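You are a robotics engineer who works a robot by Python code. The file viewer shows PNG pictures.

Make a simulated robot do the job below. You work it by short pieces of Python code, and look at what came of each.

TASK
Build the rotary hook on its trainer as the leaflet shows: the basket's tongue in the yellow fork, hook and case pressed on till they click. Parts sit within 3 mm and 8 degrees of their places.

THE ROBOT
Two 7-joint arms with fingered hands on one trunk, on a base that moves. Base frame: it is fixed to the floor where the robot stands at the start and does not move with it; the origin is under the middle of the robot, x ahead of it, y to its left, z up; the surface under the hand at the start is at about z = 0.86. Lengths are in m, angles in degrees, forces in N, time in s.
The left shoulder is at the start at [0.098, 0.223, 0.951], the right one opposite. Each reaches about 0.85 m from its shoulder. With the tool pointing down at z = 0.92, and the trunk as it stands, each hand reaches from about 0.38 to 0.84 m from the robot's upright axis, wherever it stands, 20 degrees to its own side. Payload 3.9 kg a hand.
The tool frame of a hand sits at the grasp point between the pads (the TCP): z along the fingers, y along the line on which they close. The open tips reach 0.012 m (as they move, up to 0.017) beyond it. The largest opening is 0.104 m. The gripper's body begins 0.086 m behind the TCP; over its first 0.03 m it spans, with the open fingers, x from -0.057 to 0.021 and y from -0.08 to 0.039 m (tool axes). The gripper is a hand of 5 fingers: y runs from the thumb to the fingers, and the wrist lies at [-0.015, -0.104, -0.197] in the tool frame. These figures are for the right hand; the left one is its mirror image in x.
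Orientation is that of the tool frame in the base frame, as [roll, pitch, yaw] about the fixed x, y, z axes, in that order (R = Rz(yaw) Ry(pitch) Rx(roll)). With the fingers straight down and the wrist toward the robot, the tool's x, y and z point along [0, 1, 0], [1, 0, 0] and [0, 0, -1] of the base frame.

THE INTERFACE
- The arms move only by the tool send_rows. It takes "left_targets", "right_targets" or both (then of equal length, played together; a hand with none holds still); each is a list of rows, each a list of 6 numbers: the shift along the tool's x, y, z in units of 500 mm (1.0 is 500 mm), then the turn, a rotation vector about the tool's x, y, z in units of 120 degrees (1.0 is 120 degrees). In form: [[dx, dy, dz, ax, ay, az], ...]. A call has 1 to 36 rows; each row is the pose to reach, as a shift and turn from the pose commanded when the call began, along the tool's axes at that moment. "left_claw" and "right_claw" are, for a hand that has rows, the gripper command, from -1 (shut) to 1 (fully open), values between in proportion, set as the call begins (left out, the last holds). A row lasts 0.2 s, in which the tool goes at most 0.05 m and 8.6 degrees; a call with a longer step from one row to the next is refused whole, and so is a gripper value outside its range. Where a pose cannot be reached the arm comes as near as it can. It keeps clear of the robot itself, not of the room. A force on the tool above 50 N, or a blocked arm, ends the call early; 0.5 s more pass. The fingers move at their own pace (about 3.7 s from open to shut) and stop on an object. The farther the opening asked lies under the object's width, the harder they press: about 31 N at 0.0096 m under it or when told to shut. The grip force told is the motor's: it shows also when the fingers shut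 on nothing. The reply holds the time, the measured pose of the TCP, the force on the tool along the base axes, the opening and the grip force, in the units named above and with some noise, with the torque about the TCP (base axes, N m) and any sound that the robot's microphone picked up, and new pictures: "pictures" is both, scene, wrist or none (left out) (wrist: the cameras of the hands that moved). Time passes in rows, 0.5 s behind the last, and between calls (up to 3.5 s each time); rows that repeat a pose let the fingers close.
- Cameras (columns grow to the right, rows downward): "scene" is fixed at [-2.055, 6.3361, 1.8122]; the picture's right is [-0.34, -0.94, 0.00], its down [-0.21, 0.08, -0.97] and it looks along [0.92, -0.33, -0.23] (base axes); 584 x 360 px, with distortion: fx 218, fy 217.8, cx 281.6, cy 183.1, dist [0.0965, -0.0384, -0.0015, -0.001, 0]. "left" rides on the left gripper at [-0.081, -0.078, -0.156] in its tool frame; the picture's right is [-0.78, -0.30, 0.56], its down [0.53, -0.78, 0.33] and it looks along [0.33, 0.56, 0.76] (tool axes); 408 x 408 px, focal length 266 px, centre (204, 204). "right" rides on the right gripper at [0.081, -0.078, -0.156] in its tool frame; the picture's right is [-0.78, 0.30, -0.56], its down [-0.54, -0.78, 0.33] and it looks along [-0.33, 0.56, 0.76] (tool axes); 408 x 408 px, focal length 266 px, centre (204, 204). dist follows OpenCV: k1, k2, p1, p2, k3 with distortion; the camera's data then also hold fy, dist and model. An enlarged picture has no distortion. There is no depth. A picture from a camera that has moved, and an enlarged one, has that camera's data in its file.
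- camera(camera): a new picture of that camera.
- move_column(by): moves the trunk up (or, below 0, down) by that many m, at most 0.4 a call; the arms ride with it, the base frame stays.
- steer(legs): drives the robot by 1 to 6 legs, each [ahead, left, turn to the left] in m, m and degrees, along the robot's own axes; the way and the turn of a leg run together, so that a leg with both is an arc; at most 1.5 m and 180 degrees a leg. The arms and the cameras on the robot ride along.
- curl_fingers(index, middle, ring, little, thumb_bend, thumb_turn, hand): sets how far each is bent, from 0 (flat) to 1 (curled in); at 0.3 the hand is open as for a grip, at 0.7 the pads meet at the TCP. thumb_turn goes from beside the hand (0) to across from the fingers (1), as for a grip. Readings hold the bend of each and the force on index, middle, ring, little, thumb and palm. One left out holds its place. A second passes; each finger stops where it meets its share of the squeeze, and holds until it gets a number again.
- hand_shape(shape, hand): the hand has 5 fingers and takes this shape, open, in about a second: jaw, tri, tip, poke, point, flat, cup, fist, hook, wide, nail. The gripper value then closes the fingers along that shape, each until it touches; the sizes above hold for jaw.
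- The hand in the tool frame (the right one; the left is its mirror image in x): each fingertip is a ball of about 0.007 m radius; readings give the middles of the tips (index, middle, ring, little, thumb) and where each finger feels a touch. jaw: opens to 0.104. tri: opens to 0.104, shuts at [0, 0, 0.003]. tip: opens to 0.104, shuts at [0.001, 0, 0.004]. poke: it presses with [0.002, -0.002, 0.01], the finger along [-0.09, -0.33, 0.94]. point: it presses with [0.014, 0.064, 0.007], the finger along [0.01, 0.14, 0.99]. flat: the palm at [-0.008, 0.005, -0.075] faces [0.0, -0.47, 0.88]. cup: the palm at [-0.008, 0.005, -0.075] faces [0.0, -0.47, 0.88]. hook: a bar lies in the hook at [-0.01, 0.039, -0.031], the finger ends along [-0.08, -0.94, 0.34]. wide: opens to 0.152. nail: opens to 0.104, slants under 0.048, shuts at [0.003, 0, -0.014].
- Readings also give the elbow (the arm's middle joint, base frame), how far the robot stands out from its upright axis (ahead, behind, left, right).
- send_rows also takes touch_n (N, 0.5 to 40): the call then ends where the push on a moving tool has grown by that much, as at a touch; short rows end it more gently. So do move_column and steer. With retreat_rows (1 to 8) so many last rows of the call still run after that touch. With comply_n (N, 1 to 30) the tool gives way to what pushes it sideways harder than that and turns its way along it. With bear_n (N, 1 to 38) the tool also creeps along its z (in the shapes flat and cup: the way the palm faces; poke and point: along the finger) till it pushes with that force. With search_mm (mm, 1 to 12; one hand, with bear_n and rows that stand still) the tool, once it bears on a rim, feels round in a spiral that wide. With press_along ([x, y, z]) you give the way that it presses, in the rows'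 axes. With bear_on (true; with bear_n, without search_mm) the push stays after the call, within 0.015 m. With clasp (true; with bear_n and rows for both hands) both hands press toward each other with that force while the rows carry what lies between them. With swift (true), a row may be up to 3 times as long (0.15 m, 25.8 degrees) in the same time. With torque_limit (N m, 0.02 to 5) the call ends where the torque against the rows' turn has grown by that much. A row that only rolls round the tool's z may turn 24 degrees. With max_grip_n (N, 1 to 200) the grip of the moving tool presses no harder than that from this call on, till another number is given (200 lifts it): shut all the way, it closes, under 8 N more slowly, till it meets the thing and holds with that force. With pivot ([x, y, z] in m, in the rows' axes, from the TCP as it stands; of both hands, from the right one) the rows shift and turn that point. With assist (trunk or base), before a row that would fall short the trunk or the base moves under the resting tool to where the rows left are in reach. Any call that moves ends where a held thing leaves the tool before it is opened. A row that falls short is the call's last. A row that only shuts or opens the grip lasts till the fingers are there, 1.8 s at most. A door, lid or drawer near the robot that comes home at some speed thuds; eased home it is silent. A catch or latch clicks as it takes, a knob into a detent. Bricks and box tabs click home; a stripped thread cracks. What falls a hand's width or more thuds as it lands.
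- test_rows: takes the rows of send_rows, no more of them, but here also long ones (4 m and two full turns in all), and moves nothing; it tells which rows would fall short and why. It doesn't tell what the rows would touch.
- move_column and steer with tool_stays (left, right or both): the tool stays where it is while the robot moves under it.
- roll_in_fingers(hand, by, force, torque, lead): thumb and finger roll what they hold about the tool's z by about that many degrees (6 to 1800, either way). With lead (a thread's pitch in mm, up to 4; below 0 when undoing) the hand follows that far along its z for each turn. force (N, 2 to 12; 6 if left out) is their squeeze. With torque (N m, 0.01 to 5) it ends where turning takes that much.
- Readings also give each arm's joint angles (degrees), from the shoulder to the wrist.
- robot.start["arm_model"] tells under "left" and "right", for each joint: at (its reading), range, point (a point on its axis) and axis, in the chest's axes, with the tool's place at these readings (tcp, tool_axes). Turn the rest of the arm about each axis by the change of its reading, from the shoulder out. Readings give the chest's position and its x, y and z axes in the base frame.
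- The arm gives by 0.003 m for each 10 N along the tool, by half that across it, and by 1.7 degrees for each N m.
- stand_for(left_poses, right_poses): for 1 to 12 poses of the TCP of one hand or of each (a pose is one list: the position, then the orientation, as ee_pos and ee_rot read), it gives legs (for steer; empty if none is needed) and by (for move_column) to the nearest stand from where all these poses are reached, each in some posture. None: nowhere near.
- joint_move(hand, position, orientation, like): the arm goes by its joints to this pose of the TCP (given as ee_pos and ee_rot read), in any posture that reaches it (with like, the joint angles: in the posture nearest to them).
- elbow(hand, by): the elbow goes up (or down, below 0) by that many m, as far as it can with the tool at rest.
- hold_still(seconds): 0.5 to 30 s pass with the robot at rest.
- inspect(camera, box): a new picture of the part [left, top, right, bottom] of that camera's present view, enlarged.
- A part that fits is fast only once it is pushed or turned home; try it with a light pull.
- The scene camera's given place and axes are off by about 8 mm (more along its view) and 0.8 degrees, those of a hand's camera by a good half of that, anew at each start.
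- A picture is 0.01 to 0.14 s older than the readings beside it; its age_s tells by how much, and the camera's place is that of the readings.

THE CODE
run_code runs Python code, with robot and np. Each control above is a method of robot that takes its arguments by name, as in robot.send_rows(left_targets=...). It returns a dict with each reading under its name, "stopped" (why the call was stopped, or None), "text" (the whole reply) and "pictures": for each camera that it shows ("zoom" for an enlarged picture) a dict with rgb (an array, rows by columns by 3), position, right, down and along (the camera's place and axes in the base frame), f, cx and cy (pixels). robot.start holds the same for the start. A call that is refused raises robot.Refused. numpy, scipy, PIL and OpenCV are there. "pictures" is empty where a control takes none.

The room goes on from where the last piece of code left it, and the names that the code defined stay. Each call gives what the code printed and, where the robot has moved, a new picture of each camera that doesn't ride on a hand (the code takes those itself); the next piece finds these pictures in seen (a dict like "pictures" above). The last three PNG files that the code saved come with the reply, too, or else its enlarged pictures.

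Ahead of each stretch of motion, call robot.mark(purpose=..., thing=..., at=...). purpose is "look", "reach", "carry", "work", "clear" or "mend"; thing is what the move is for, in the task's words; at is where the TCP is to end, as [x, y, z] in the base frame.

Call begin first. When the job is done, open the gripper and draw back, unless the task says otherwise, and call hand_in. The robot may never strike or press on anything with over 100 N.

Request:
begin()

```text
The code runs in /workdir/runs/start0.
clock: 0.0
left_ee_pos: [0.4311, 0.2477, 1.2041]
left_ee_rot: [-179.9, 0.0, 89.9]
left_force: [0.2, 0.4, -1.0]
left_torque: [0.02, -0.02, -0.05]
left_opening: 0.1038
left_grip_force: 0.0
left_shape: jaw
left_bend: [0.3, 0.3, 0.3, 0.3, 0.3, 0.97]
left_finger forces: [0.1, 0.0, 0.0, 0.0, 0.1, 0.1]
left_fingertips: [[-0.0052, 0.0582, 0.0024], [0.0112, 0.059, 0.0039], [0.0281, 0.0605, -0.0009], [0.0427, 0.0578, -0.0197], [-0.0001, -0.0592, 0.0027]]
left_joint angles: [165.5, 42.5, -80.2, 80.6, 102.1, -115.3, 42.0]
left_elbow: [0.2337, 0.4323, 1.1663]
right_ee_pos: [0.5774, -0.1796, 1.2155]
right_ee_rot: [-179.9, -0.1, 89.9]
right_force: [0.2, 0.2, -0.2]
right_torque: [-0.01, 0.02, -0.03]
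right_opening: 0.1039
right_grip_force: 0.0
right_shape: jaw
right_bend: [0.3, 0.3, 0.3, 0.3, 0.3, 0.97]
right_finger forces: [0.0, 0.0, 0.0, 0.0, 0.1, 0.0]
right_fingertips: [[0.0059, 0.0583, 0.0034], [-0.0106, 0.0584, 0.0039], [-0.0276, 0.0589, 0.0003], [-0.0429, 0.0572, -0.0188], [-0.0003, -0.0593, 0.0019]]
right_joint angles: [152.4, 18.5, -71.3, 46.6, -99.7, 109.9, -152.4]
right_elbow: [0.3214, -0.3078, 1.1749]
trunk travel left (down, up): [-0.092, 0.3]
robot x, y, heading: [0.0014, -0.0013, 0.3]
stands out: [0.654, 0.448, 0.502, 0.383]
chest position: [0.0626, 0.0006, 0.9622]
chest axes: [[0.9494, -0.0002, -0.314], [0.0, 1.0, -0.0006], [0.314, 0.0005, 0.9494]]
at 0 s; pictures: scene
```

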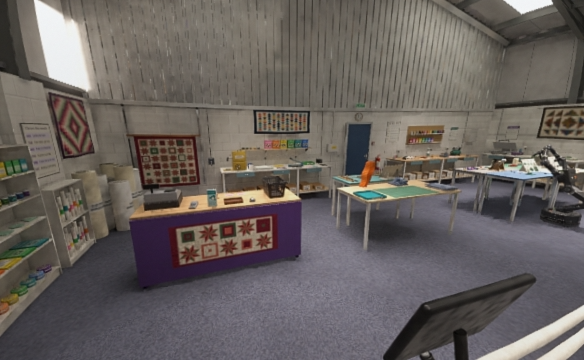

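```python
from PIL import Image
import json
def save(p,name,scale=1):
    im=Image.fromarray(p['rgb'])
    if scale!=1: im=im.resize((int(im.width*scale),int(im.height*scale)),Image.LANCZOS)
    im.save(name)
print(robot.start.keys())
print(robot.start['arm_model'])
for c in ['left','right']:
    r=robot.camera(camera=c)
    p=r['pictures'][c]
    print({k:v for k,v in p.items() if k!='rgb'})
    save(p,c+'.png',2)
r=robot.inspect(camera='scene',box=[464,130,584,230])
save(r['pictures']['zoom'],'z.png')
print(r['text'])
```

```text
dict_keys(['stopped', 'text', 'clock', 'left_ee_pos', 'left_ee_rot', 'left_force', 'left_torque', 'left_opening', 'left_grip_force', 'left_shape', 'left_bend', 'left_finger forces', 'left_fingertips', 'left_joint angles', 'left_elbow', 'right_ee_pos', 'right_ee_rot', 'right_force', 'right_torque', 'right_opening', 'right_grip_force', 'right_shape', 'right_bend', 'right_finger forces', 'right_fingertips', 'right_joint angles', 'right_elbow', 'trunk travel left (down, up)', 'robot x, y, heading', 'stands out', 'chest position', 'chest axes', 'pictures', 'arm_model'])
{'left': {'at': [165.51, 42.49, -80.15, 80.6, 102.06, -115.3, 42.04], 'range': [[-66.0, 170.0], [-23.0, 147.0], [-147.0, 147.0], [2.0, 144.0], [-164.0, 164.0], [-115.0, 115.0], [-172.0, 172.0]], 'point': [[0.0374, 0.153, 0.0001], [0.0374, 0.2225, 0.0002], [0.0553, 0.2889, 0.0704], [0.0972, 0.4291, 0.2481], [0.1036, 0.3861, 0.3368], [0.1096, 0.2613, 0.5001], [0.1548, 0.2613, 0.4689]], 'axis': [[0.0002, -1.0, -0.0005], [-0.9688, -0.0003, 0.2477], [-0.1826, -0.6751, -0.7148], [0.9832, -0.1259, -0.1323], [-0.0292, 0.6069, -0.7943], [-0.3817, -0.7411, -0.5523], [-0.8227, 0.0002, 0.5685]], 'slides': [False, False, False, False, False, False, False], 'tcp': [0.2708, 0.2464, 0.3458], 'tool_axes':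 [[0.0014, 1.0, 0.0018], [0.9491, -0.0019, 0.3149], [0.3149, 0.0012, -0.9491]]}, 'right': {'at': [152.45, 18.52, -71.27, 46.59, -99.71, 109.92, -152.43], 'range': [[-66.0, 170.0], [-23.0, 147.0], [-147.0, 147.0], [2.0, 144.0], [-164.0, 164.0], [-115.0, 115.0], [-172.0, 172.0]], 'point': [[0.0374, -0.1541, 0.0], [0.0374, -0.2236, -0.0001], [0.0804, -0.2548, 0.0827], [0.1775, -0.3098, 0.284], [0.2046, -0.2848, 0.3756], [0.2443, -0.1956, 0.5566], [0.2896, -0.1956, 0.5254]], 'axis': [[0.0002, -1.0, -0.0005], [0.8878, 0.0004, -0.4603], [0.4365, -0.3181, 0.8416], [-0.8876, -0.3048, 0.3452], [0.1933, 0.4337, 0.8801], [-0.2622, 0.8872, -0.3796], [0.823, 0.0002, -0.5681]], 'slides': [False, False, False, False, False, False, False], 'tcp': [0.4057, -0.1805, 0.4024], 'tool_axes': [[0.0008, 1.0, 0.0015], [0.949, -0.0013, 0.3154], [0.3154, 0.0012, -0.949]]}}
{'position': array([0.3543, 0.1664, 1.3597]), 'right': array([-0.2994, -0.7753, -0.5562]), 'down': array([-0.7761,  0.5369, -0.3307]), 'along': array([ 0.555 ,  0.3328, -0.7624]), 'f': 265.6, 'cx': 204.0, 'cy': 204.0, 'age_s': 0.043}
{'position': array([ 0.4984, -0.0976,  1.3713]), 'right': array([ 0.2963, -0.777 ,  0.5554]), 'down': array([-0.7785, -0.5334, -0.3309]), 'along': array([ 0.5534, -0.3344, -0.7629]), 'f': 265.6, 'cx': 204.0, 'cy': 204.0, 'age_s': 0.045}
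3.74 times; it has an f, cx and cy of its own
at 0 s; pictures: left.png, right.png, z.png
```

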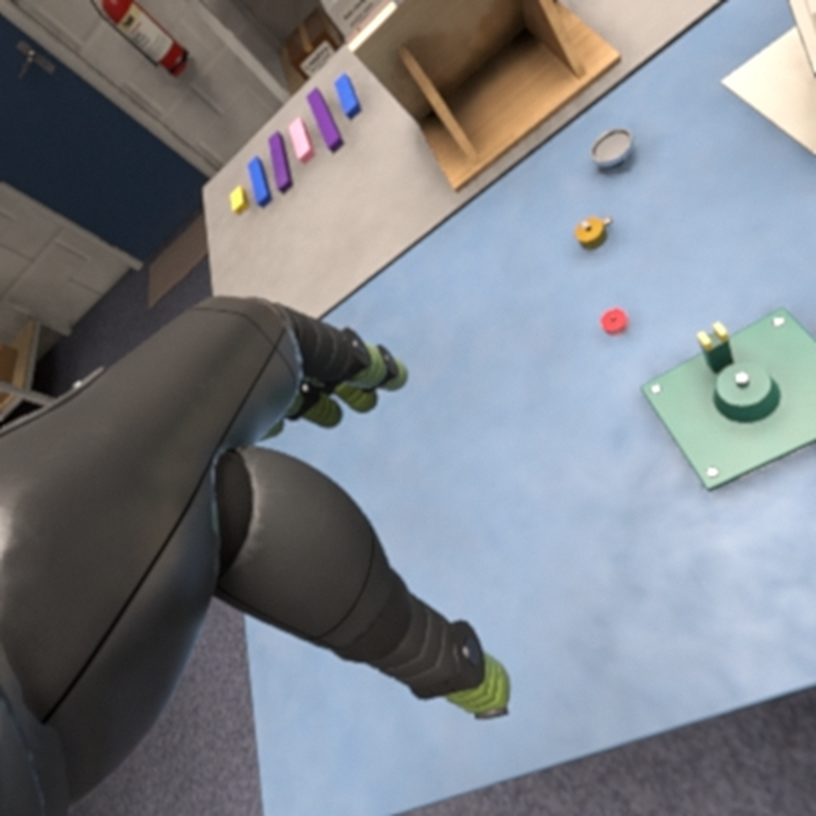

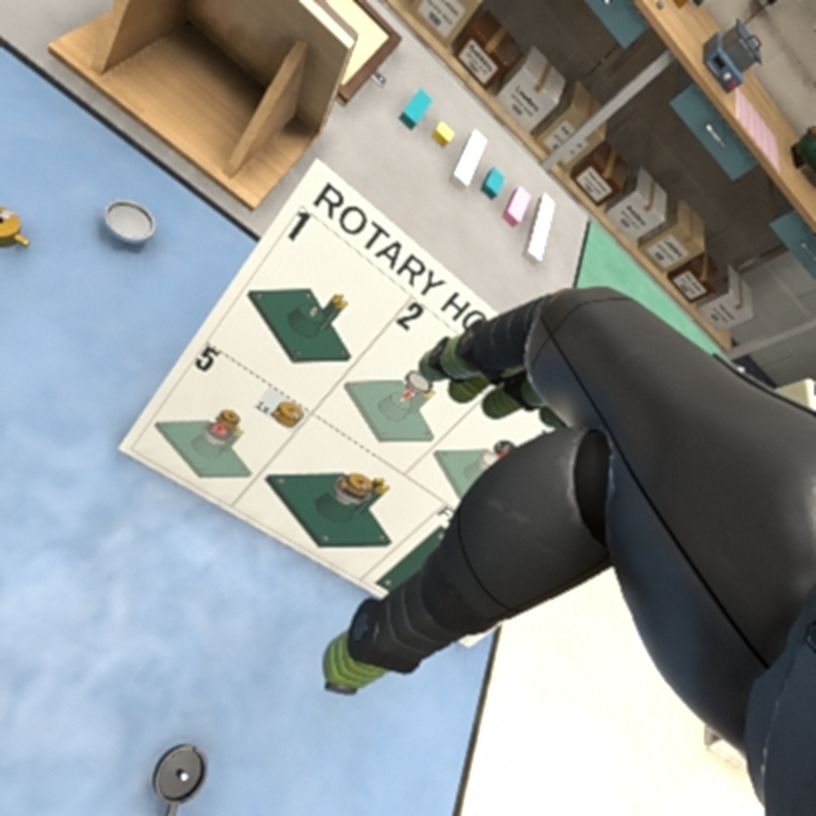

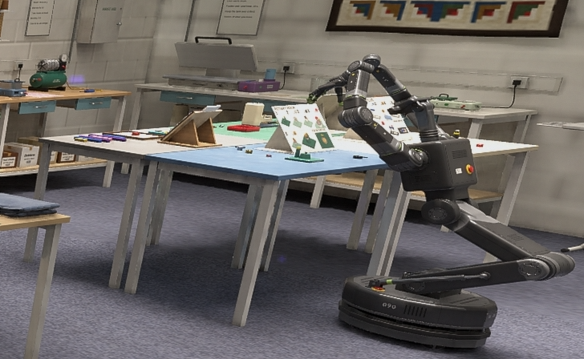

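```python
def zoom(cam,box,name,scale=2):
    r=robot.inspect(camera=cam,box=[int(b) for b in box])
    p=r['pictures']['zoom']
    save(p,name,scale)
    return p
z1=zoom('right',[50,70,250,270],'a.png',2.5)
z2=zoom('right',[160,150,260,250],'b.png')
z3=zoom('right',[70,175,170,275],'c.png')
print({k:(v if k!='rgb' else v.shape) for k,v in z3.items()})
```

```text
{'position': array([ 0.4984, -0.0976,  1.3713]), 'right': array([ 0.2963, -0.777 ,  0.5554]), 'down': array([-0.7785, -0.5334, -0.3309]), 'along': array([ 0.5534, -0.3344, -0.7629]), 'f': 1083.6, 'cx': 546.7, 'cy': 118.3, 'age_s': 0.045, 'rgb': (408, 408, 3)}
at 0 s; pictures: a.png, b.png, c.png
```

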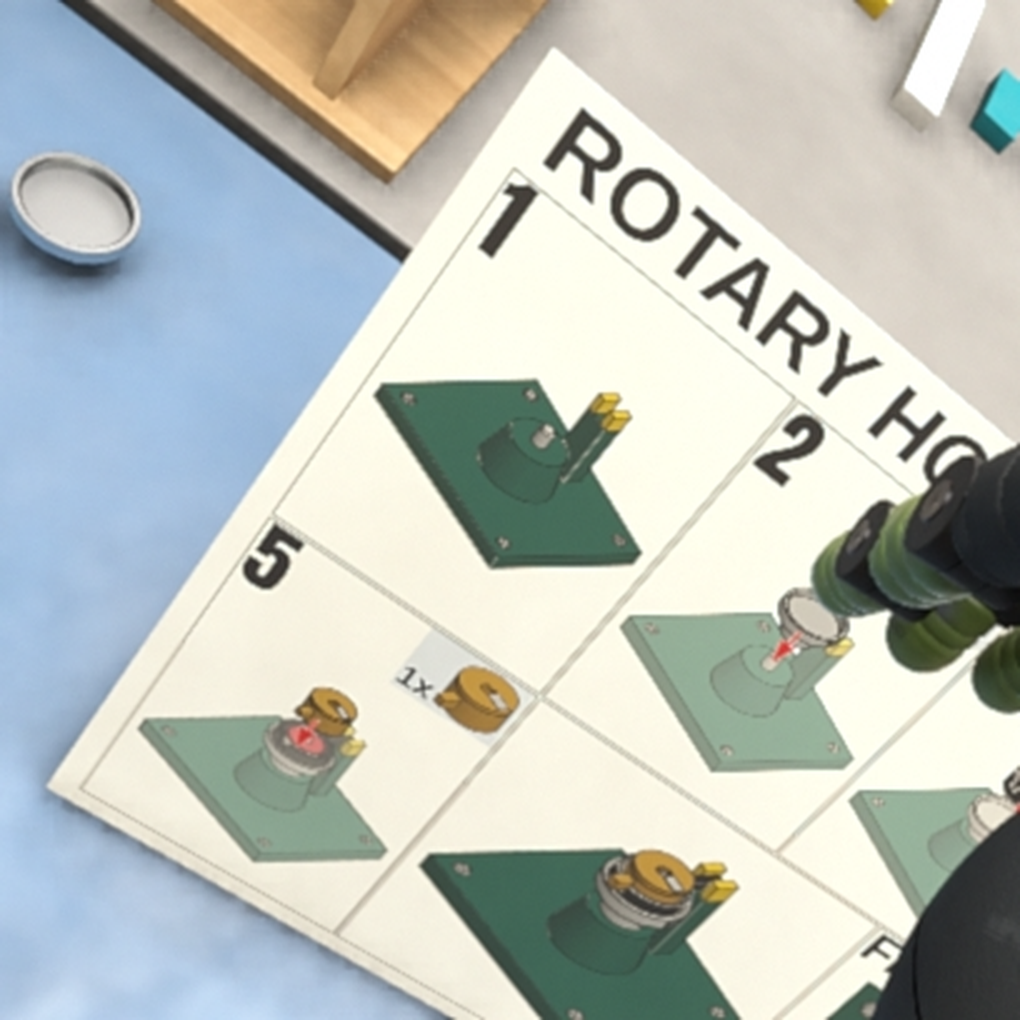

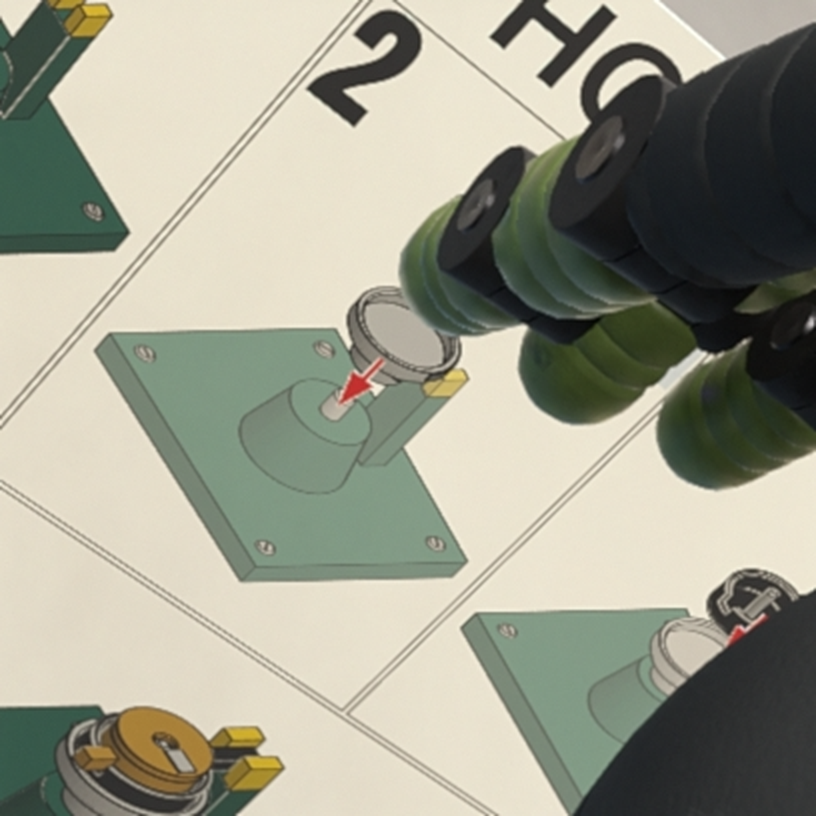

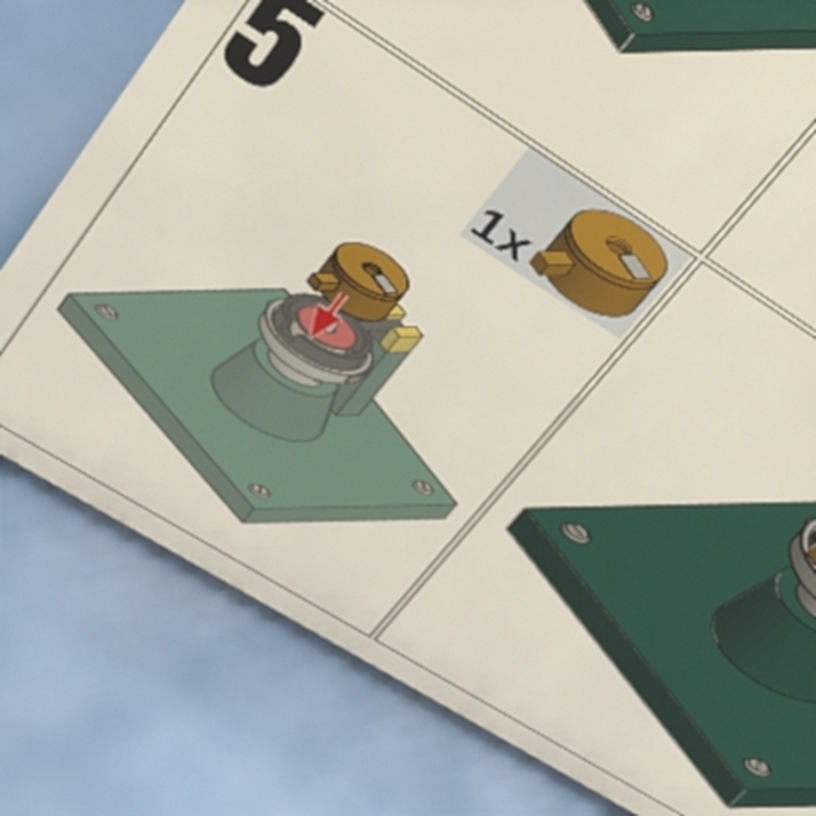

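```python
z1=zoom('right',[145,215,205,275],'a.png',2.5)
z2=zoom('scene',[514,146,546,168],'b.png')
z3=zoom('right',[180,240,260,320],'c.png')
```

```text
at 0 s; pictures: a.png, b.png, c.png
```

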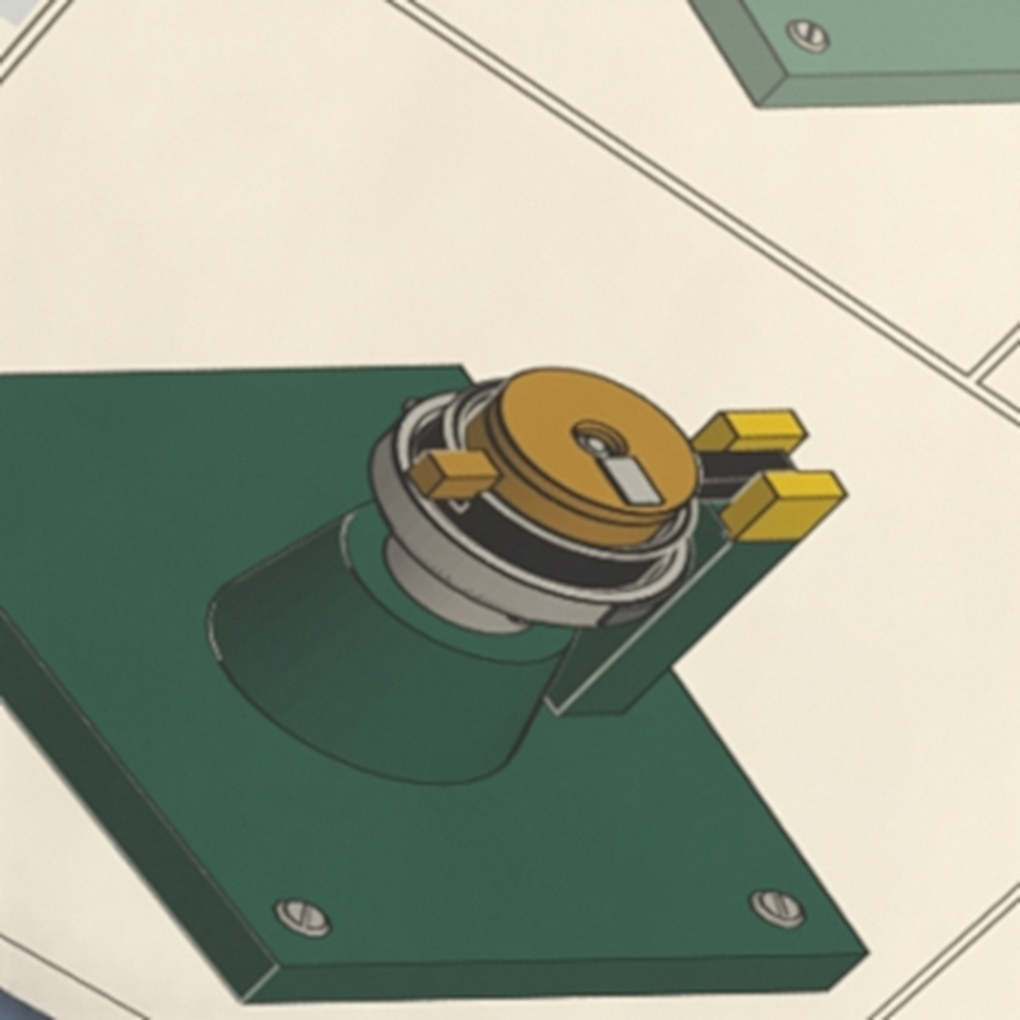

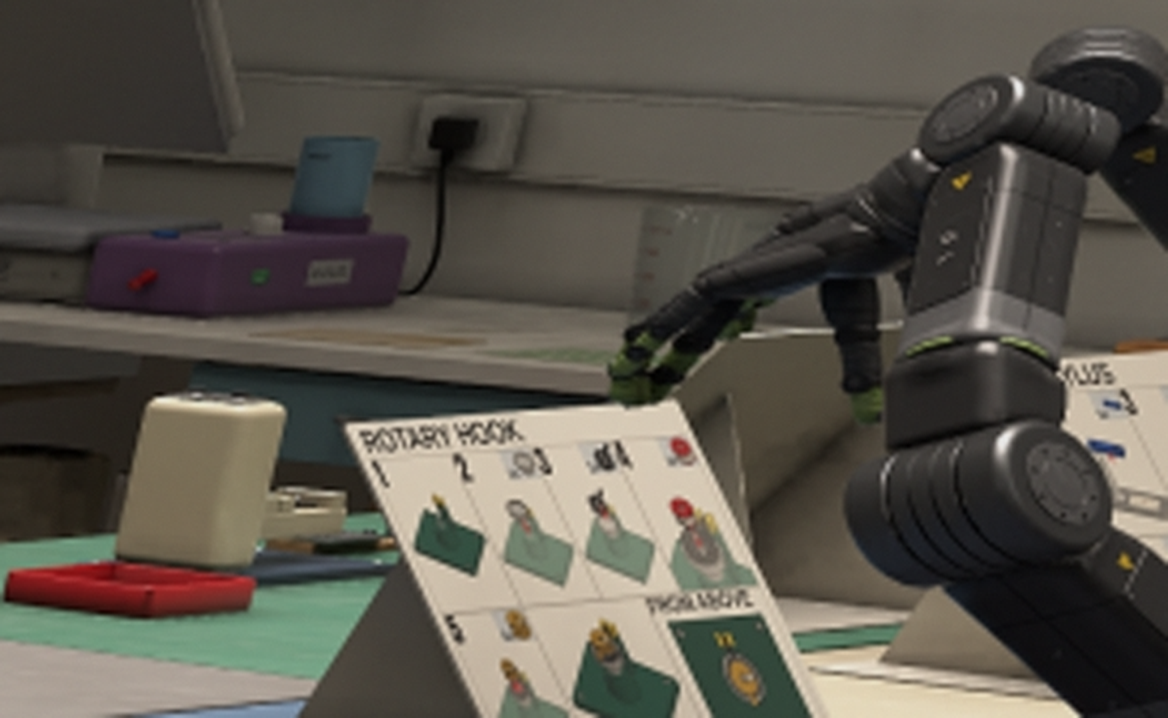

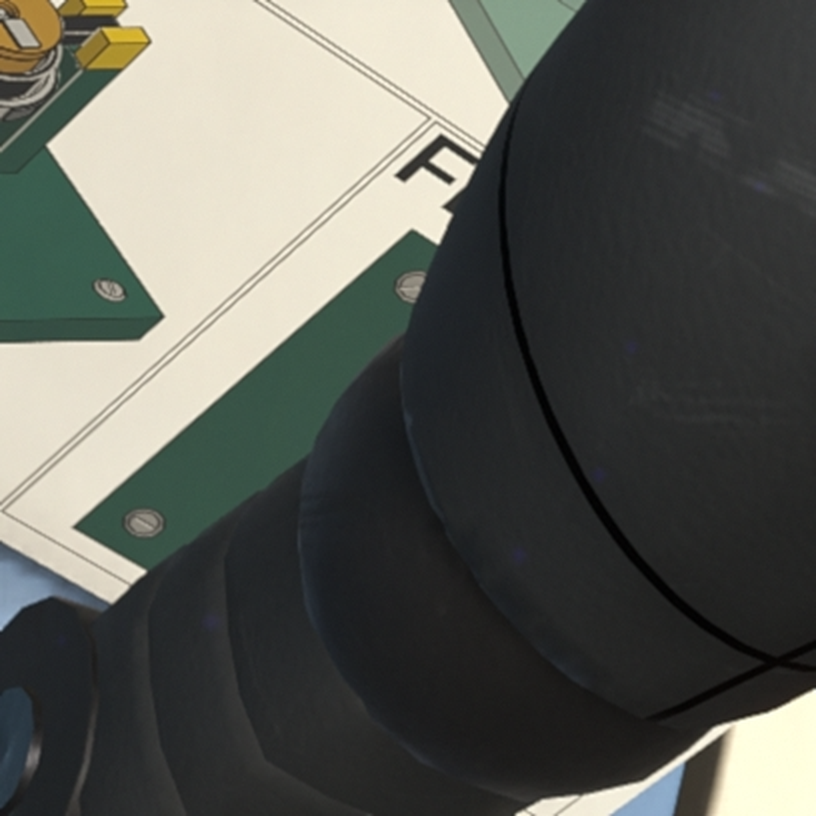

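```python
L_hook=zoom('left',[272,40,340,108],'a.png',2)
L_case=zoom('left',[266,102,334,170],'b.png')
L_tr=zoom('left',[335,150,403,218],'c.png')
```

```text
at 0 s; pictures: a.png, b.png, c.png
```

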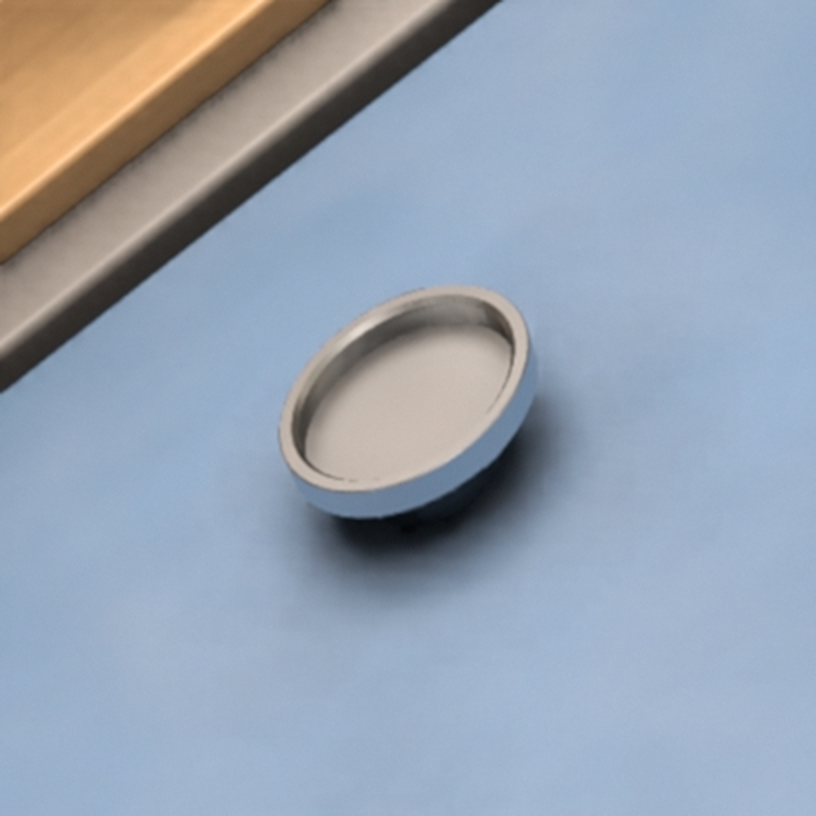

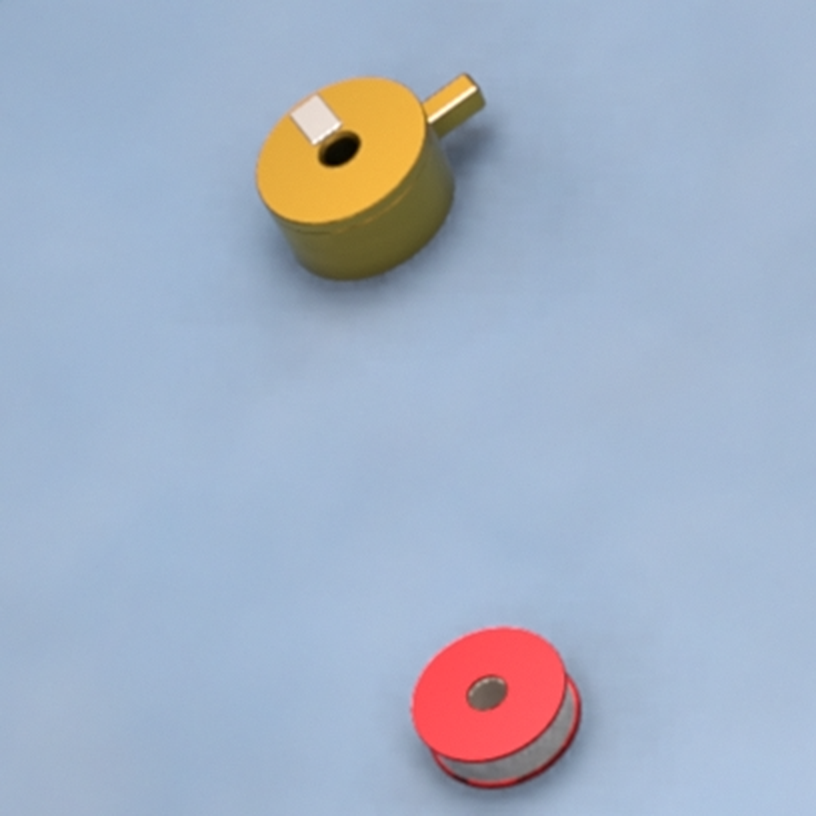

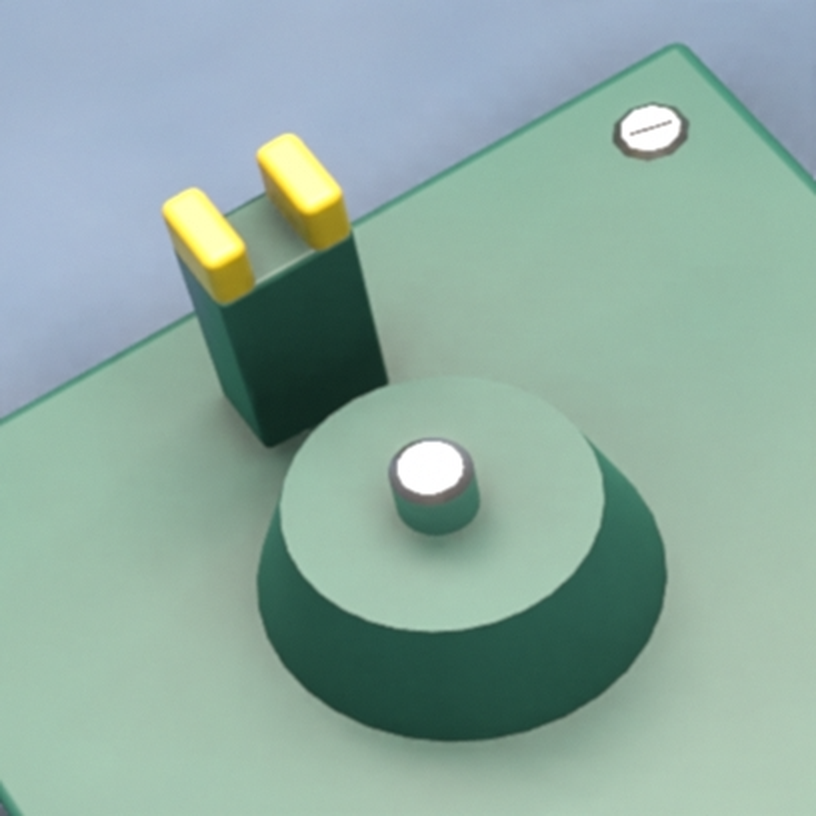

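```python
R_hook=zoom('right',[30,78,98,146],'a.png',2)
R_case=zoom('right',[0,80,68,148],'b.png')
R_bask=zoom('right',[56,340,124,408],'c.png')
L0=robot.camera(camera='left')['pictures']['left']
R0=robot.camera(camera='right')['pictures']['right']
```

```text
at 0 s; pictures: a.png, b.png, c.png
```

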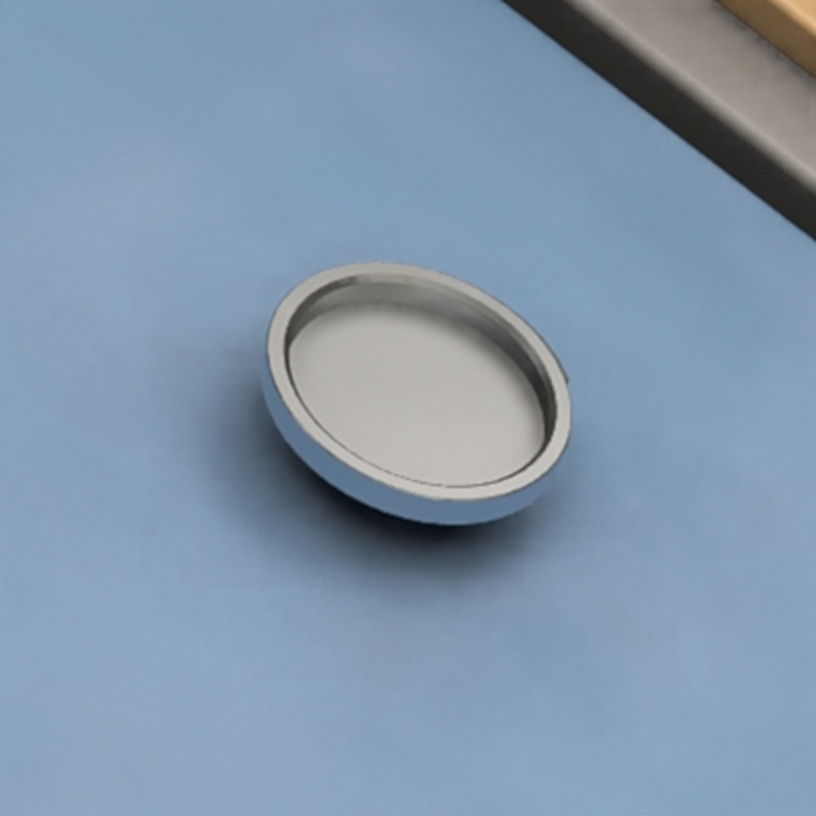

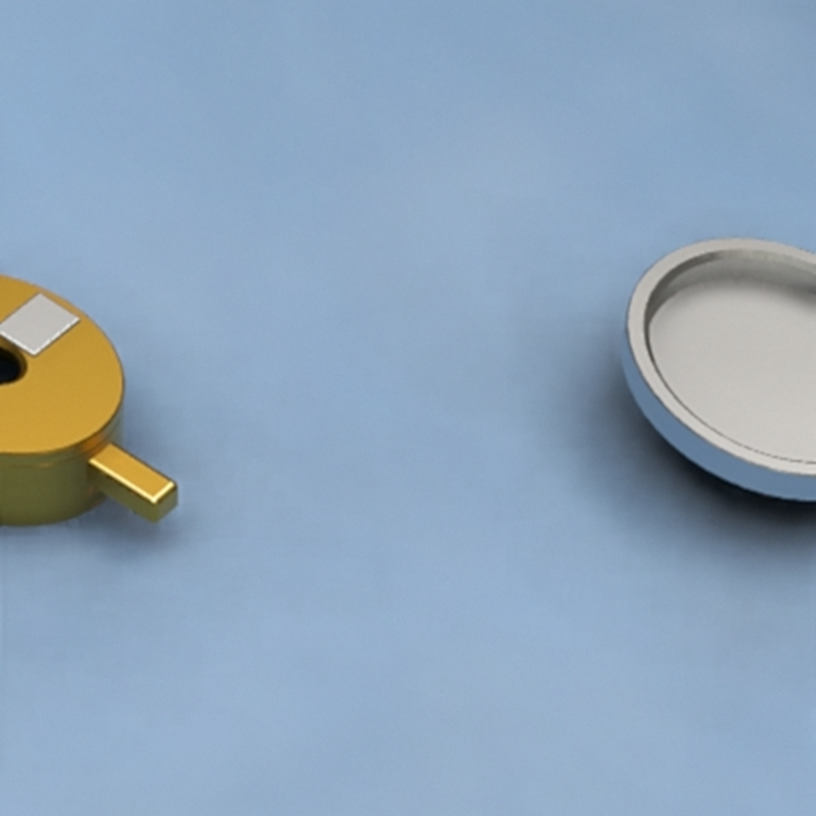

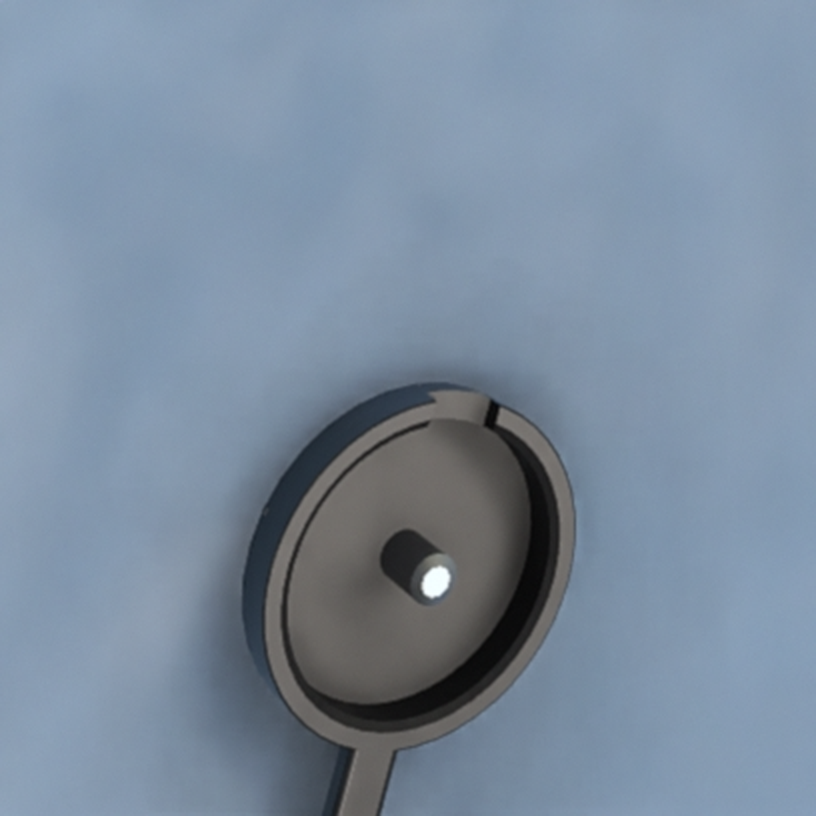

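```python
from scipy.spatial.transform import Rotation as Rot
from scipy.optimize import least_squares
import cv2
np.set_printoptions(precision=4,suppress=True,linewidth=150)
def ray(p,u,v):
    d=p['along']+p['right']*(u-p['cx'])/p['f']+p['down']*(v-p['cy'])/p['f']
    return np.array(p['position']),d/np.linalg.norm(d)
def onz(p,u,v,z):
    o,d=ray(p,u,v); return o+d*(z-o[2])/d[2]
def proj(p,X):
    X=np.atleast_2d(X)-p['position']
    z=X@p['along']
    return np.stack([p['cx']+p['f']*(X@p['right'])/z,p['cy']+p['f']*(X@p['down'])/z],-1)
def tri(obs):
    A=np.zeros((3,3));b=np.zeros(3)
    for p,u,v in obs:
        o,d=ray(p,u,v);M=np.eye(3)-np.outer(d,d);A+=M;b+=M@o
    X=np.linalg.solve(A,b)
    return X,[np.linalg.norm(np.cross(X-ray(p,u,v)[0],ray(p,u,v)[1])) for p,u,v in obs]
print('hook',tri([(L_hook,405/2,389/2),(R_hook,419/2,381/2)]))
print('lug',tri([(L_case,471/2,80/2),(R_case,165/2,492/2)]))
print('latch',tri([(L_case,316/2,118/2),(R_case,38/2,324/2)]))
for z in [0.86,0.87,0.88]:
    print(z,'case',onz(L_case,340/2,149/2,z),'bobbin',onz(L_case,487/2,692/2,z),'basket',onz(R_bask,420/2,572/2,z))
for z in [0.87,0.89,0.9,0.91,0.92]:
    print(z,'shaft',onz(L_tr,431/2,467/2,z),'cone top',onz(L_tr,442/2,503/2,z),'cone bot',onz(L_tr,462/2,575/2,z),'fork',onz(L_tr,203/2,228/2,z),onz(L_tr,300/2,173/2,z))
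print(L_tr['f'],L_tr['cx'],L_tr['cy'])
z2=zoom('scene',[505,150,555,180],'b.png')
z2=zoom('left',[310,148,408,246],'a.png')
```

```text
hook (array([0.8392, 0.0341, 0.8896]), [np.float64(0.005437079539405974), np.float64(0.005437079539406078)])
lug (array([0.7653, 0.0805, 0.8785]), [np.float64(0.005314859979387408), np.float64(0.005314859979387193)])
latch (array([0.7741, 0.1044, 0.8846]), [np.float64(0.0051739546549978204), np.float64(0.005173954654997997)])
0.86 case [0.7796 0.0998 0.86  ] bobbin [0.6626 0.1359 0.86  ] basket [ 0.4522 -0.2528  0.86  ]
0.87 case [0.7711 0.1011 0.87  ] bobbin [0.6565 0.1365 0.87  ] basket [ 0.4531 -0.2497  0.87  ]
0.88 case [0.7626 0.1025 0.88  ] bobbin [0.6503 0.1371 0.88  ] basket [ 0.454  -0.2467  0.88  ]
0.87 shaft [0.5384 0.0836 0.87  ] cone top [0.5331 0.0855 0.87  ] cone bot [0.5227 0.0895 0.87  ] fork [0.5878 0.0856 0.87  ] [0.5873 0.071  0.87  ]
0.89 shaft [0.5309 0.0869 0.89  ] cone top [0.5258 0.0888 0.89  ] cone bot [0.5159 0.0926 0.89  ] fork [0.5783 0.0889 0.89  ] [0.5778 0.0749 0.89  ]
0.9 shaft [0.5271 0.0886 0.9   ] cone top [0.5221 0.0905 0.9   ] cone bot [0.5124 0.0942 0.9   ] fork [0.5735 0.0905 0.9   ] [0.5731 0.0768 0.9   ]
0.91 shaft [0.5233 0.0903 0.91  ] cone top [0.5185 0.0921 0.91  ] cone bot [0.509  0.0958 0.91  ] fork [0.5688 0.0922 0.91  ] [0.5683 0.0788 0.91  ]
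0.92 shaft [0.5196 0.092  0.92  ] cone top [0.5148 0.0938 0.92  ] cone bot [0.5055 0.0974 0.92  ] fork [0.564  0.0938 0.92  ] [0.5635 0.0807 0.92  ]
1593.6 -786.0 324.0
at 0 s; pictures: b.png, a.png
```

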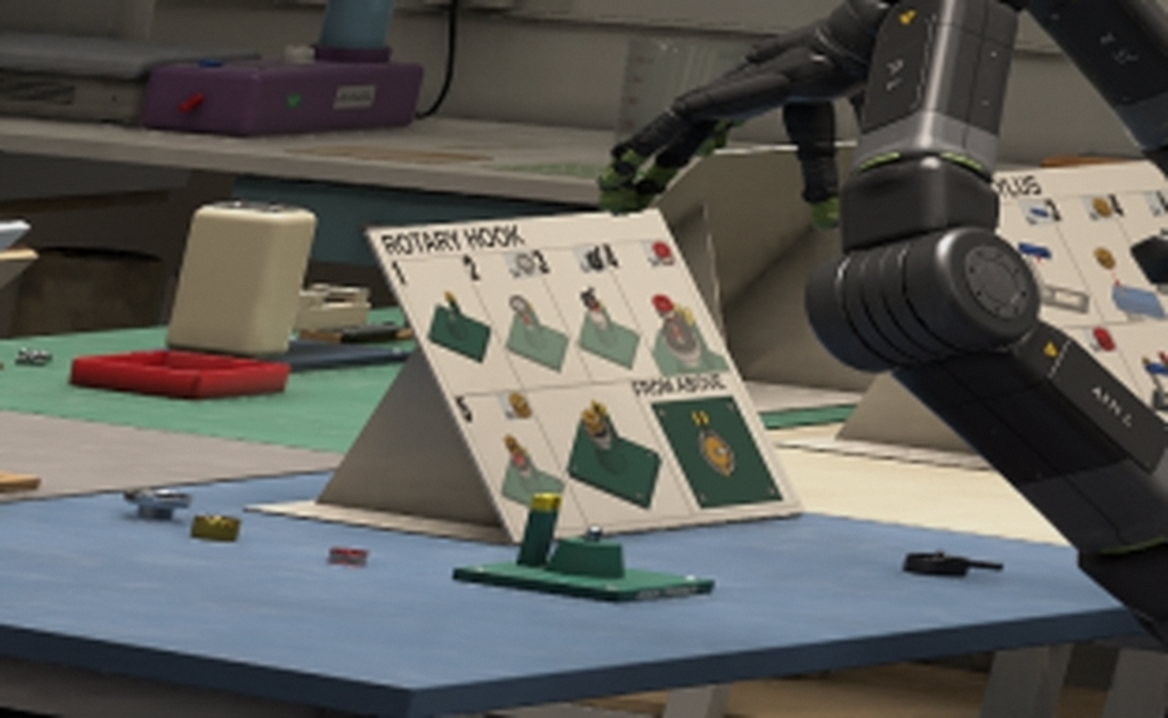

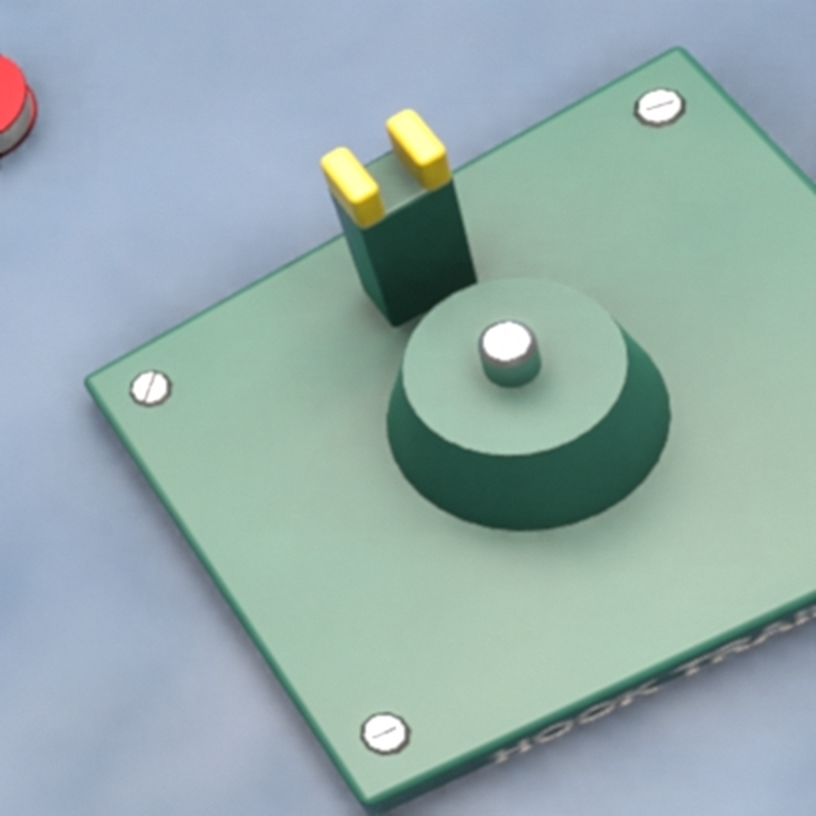

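```python
def topdown(p,z,x0,x1,y0,y1,res):
    xs=np.arange(x1,x0,-res);ys=np.arange(y1,y0,-res)
    X,Y=np.meshgrid(xs,ys,indexing='ij')
    P=np.stack([X,Y,np.full_like(X,z)],-1).reshape(-1,3)
    uv=proj(p,P).reshape(X.shape+(2,)).astype(np.float32)-0.5
    return cv2.remap(p['rgb'],uv[...,0],uv[...,1],cv2.INTER_CUBIC)
def grid(im,x0,x1,y0,y1,res,step):
    im=im.copy()
    for x in np.arange(np.ceil(x0/step)*step,x1,step):
        r=int(round((x1-x)/res));cv2.line(im,(0,r),(im.shape[1],r),(255,255,0),1);cv2.putText(im,'%.2f'%x,(2,r-2),0,0.4,(255,0,0),1)
    for y in np.arange(np.ceil(y0/step)*step,y1,step):
        c=int(round((y1-y)/res));cv2.line(im,(c,0),(c,im.shape[0]),(255,255,0),1);cv2.putText(im,'%.2f'%y,(c+2,12),0,0.4,(255,0,0),1)
    return im
a=(0.2,1.1,-0.6,0.6,0.00125)
Image.fromarray(grid(topdown(L0,0.86,*a),*a,0.1)).save('a.png')
Image.fromarray(grid(topdown(R0,0.86,*a),*a,0.1)).save('b.png')
a=(0.40,0.50,-0.30,-0.20,0.000125)
Image.fromarray(grid(topdown(R_bask,0.873,*a),*a,0.01)).save('c.png')
```

```text
at 0 s; pictures: a.png, b.png, c.png
```

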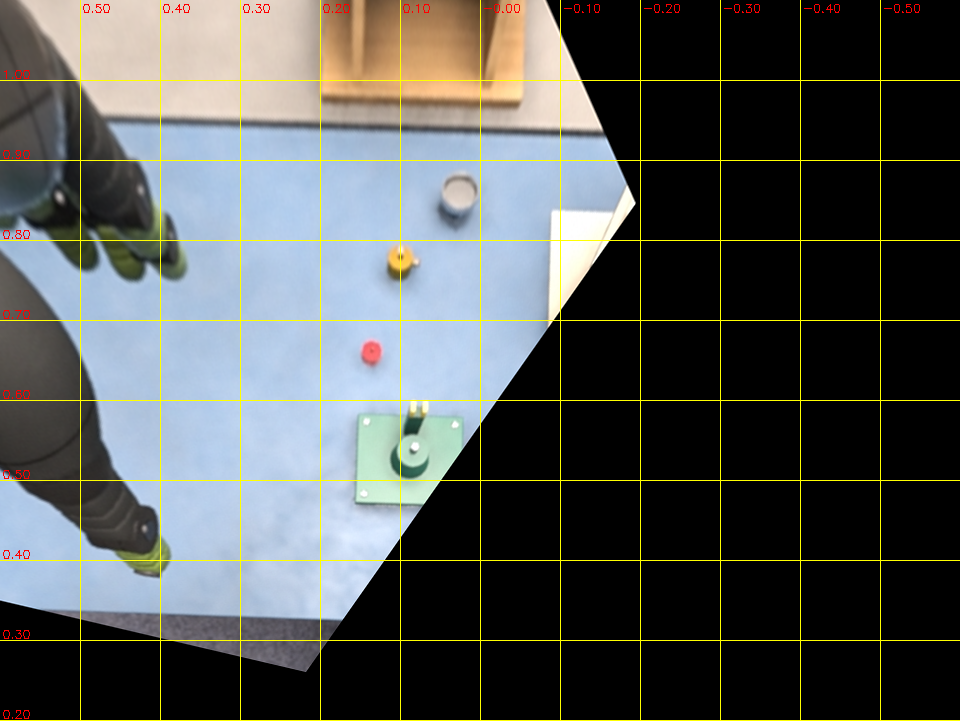

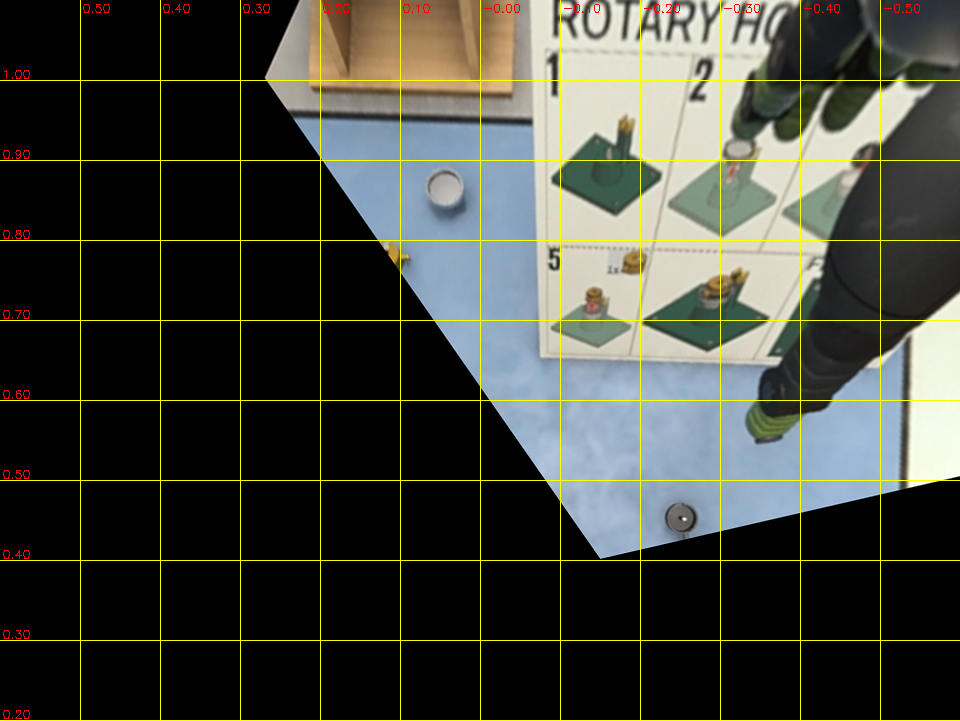

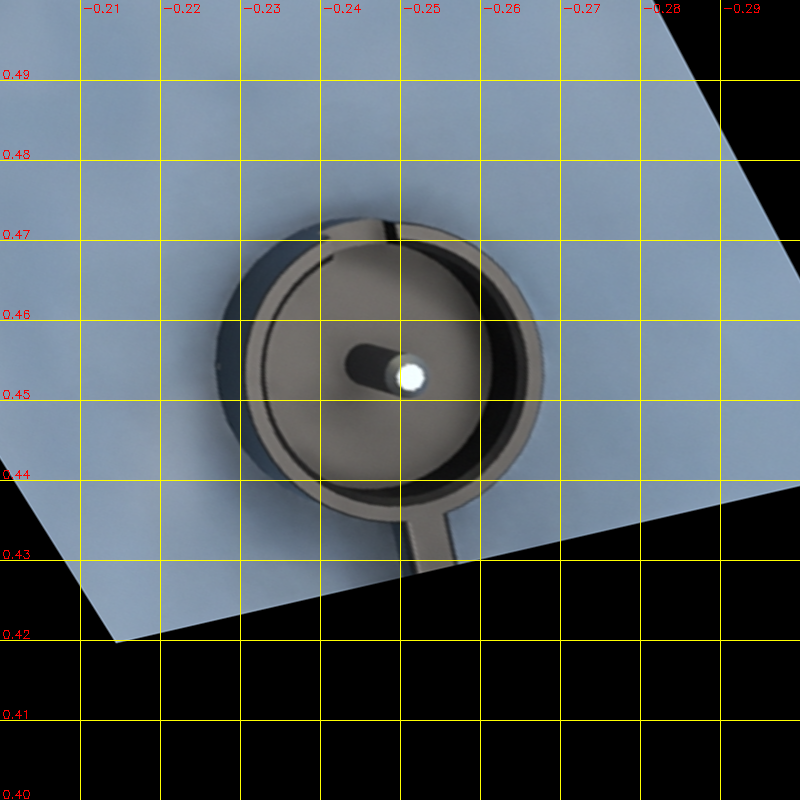

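```python
S=robot.start
def Rz_tool(d,tilt=0):   # d: yaw from neutral (deg); tilt about tool x
    return Rot.from_euler('xyz',[180,0,90+d],degrees=True)*Rot.from_euler('x',tilt,degrees=True)
def pose(r,h): return np.array(r[h+'_ee_pos'],float),Rot.from_euler('xyz',r[h+'_ee_rot'],degrees=True)
def row(p0,R0,p,R):
    return list(R0.inv().apply(np.array(p)-p0)/0.5)+list(np.degrees((R0.inv()*R).as_rotvec())/120)
def test(h,poses,state=None):
    p0,R0=pose(state or S,h)
    r=robot.test_rows(**{h+'_targets':[row(p0,R0,p,R) for p,R in poses]})
    return r['text']
for d in [0,-15,-30]:
    print(d,test('left',[([0.75,0.08,1.0],Rz_tool(d)),([0.84,0.034,0.94],Rz_tool(d)),([0.84,0.034,0.88],Rz_tool(d)),([0.84,0.034,0.96],Rz_tool(d)),([0.523,0.09,0.96],Rz_tool(d)),([0.523,0.09,0.92],Rz_tool(d))]))
for d in [-45,-60,-77,-95]:
    print(d,test('right',[([0.453,-0.25,1.0],Rz_tool(d)),([0.453,-0.25,0.875],Rz_tool(d)),([0.453,-0.25,0.98],Rz_tool(d)),([0.49,-0.08,0.99],Rz_tool(d+82)),([0.523,0.09,0.98],Rz_tool(d+165)),([0.523,0.09,0.925],Rz_tool(d+165))]))
```

```text
0 left hand would fall short: row 2, 3, 4, 5 (row 2: the arm is stretched; short by 0.086 m and 0.0 degrees; another posture of the arm reaches the last pose; with assist the robot looks for a place from which the rows are in reach)
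left fingertips at the last pose, as now bent (base frame): [[0.581, 0.084, 0.918], [0.582, 0.101, 0.917], [0.583, 0.118, 0.921], [0.58, 0.133, 0.94], [0.464, 0.09, 0.919]]
-15 left hand would fall short: row 2, 3, 4, 5 (row 2: the arm is stretched; short by 0.089 m and 0.0 degrees; another posture of the arm reaches the last pose; with assist the robot looks for a place from which the rows are in reach)
left fingertips at the last pose, as now bent (base frame): [[0.577, 0.069, 0.918], [0.582, 0.085, 0.917], [0.588, 0.101, 0.921], [0.589, 0.116, 0.94], [0.466, 0.105, 0.919]]
-30 left hand would fall short: row 2, 3, 4, 5 (row 2: the arm is stretched; short by 0.105 m and 0.0 degrees; another posture of the arm reaches the last pose; with assist the robot looks for a place from which the rows are in reach)
left fingertips at the last pose, as now bent (base frame): [[0.57, 0.055, 0.918], [0.579, 0.07, 0.917], [0.589, 0.084, 0.921], [0.593, 0.098, 0.94], [0.471, 0.119, 0.919]]
-45 right hand would fall short: row 5, 6 (row 5: joint 7 at its end (1 is at the shoulder); short by 0.111 m and 53.0 degrees; another posture of the arm reaches the last pose; with assist the robot looks for a place from which the rows are in reach)
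right fingertips at the last pose, as now bent (base frame): [[0.488, 0.137, 0.923], [0.502, 0.146, 0.922], [0.517, 0.154, 0.926], [0.531, 0.16, 0.945], [0.552, 0.038, 0.924]]
-60 right hand would fall short: row 5, 6 (row 5: joint 7 at its end (1 is at the shoulder); short by 0.078 m and 37.0 degrees; another posture of the arm reaches the last pose; with assist the robot looks for a place from which the rows are in reach)
right fingertips at the last pose, as now bent (base frame): [[0.501, 0.144, 0.923], [0.517, 0.149, 0.922], [0.534, 0.154, 0.926], [0.549, 0.156, 0.945], [0.537, 0.032, 0.924]]
-77 right hand would fall short: row 5, 6 (row 5: joint 7 at its end (1 is at the shoulder); short by 0.043 m and 21.0 degrees; another posture of the arm reaches the last pose; with assist the robot looks for a place from which the rows are in reach)
right fingertips at the last pose, as now bent (base frame): [[0.518, 0.148, 0.923], [0.535, 0.148, 0.922], [0.552, 0.147, 0.926], [0.567, 0.145, 0.945], [0.52, 0.03, 0.924]]
-95 right hand would fall short: row 1, 5, 6 (row 1: joint 1, 6 at its end (1 is at the shoulder); short by 0.059 m and 22.0 degrees; another posture of the arm reaches the last pose; with assist the robot looks for a place from which the rows are in reach)
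right fingertips at the last pose, as now bent (base frame): [[0.536, 0.146, 0.923], [0.553, 0.141, 0.922], [0.568, 0.135, 0.926], [0.582, 0.128, 0.945], [0.502, 0.034, 0.924]]
at 0 s; pictures: scene
```

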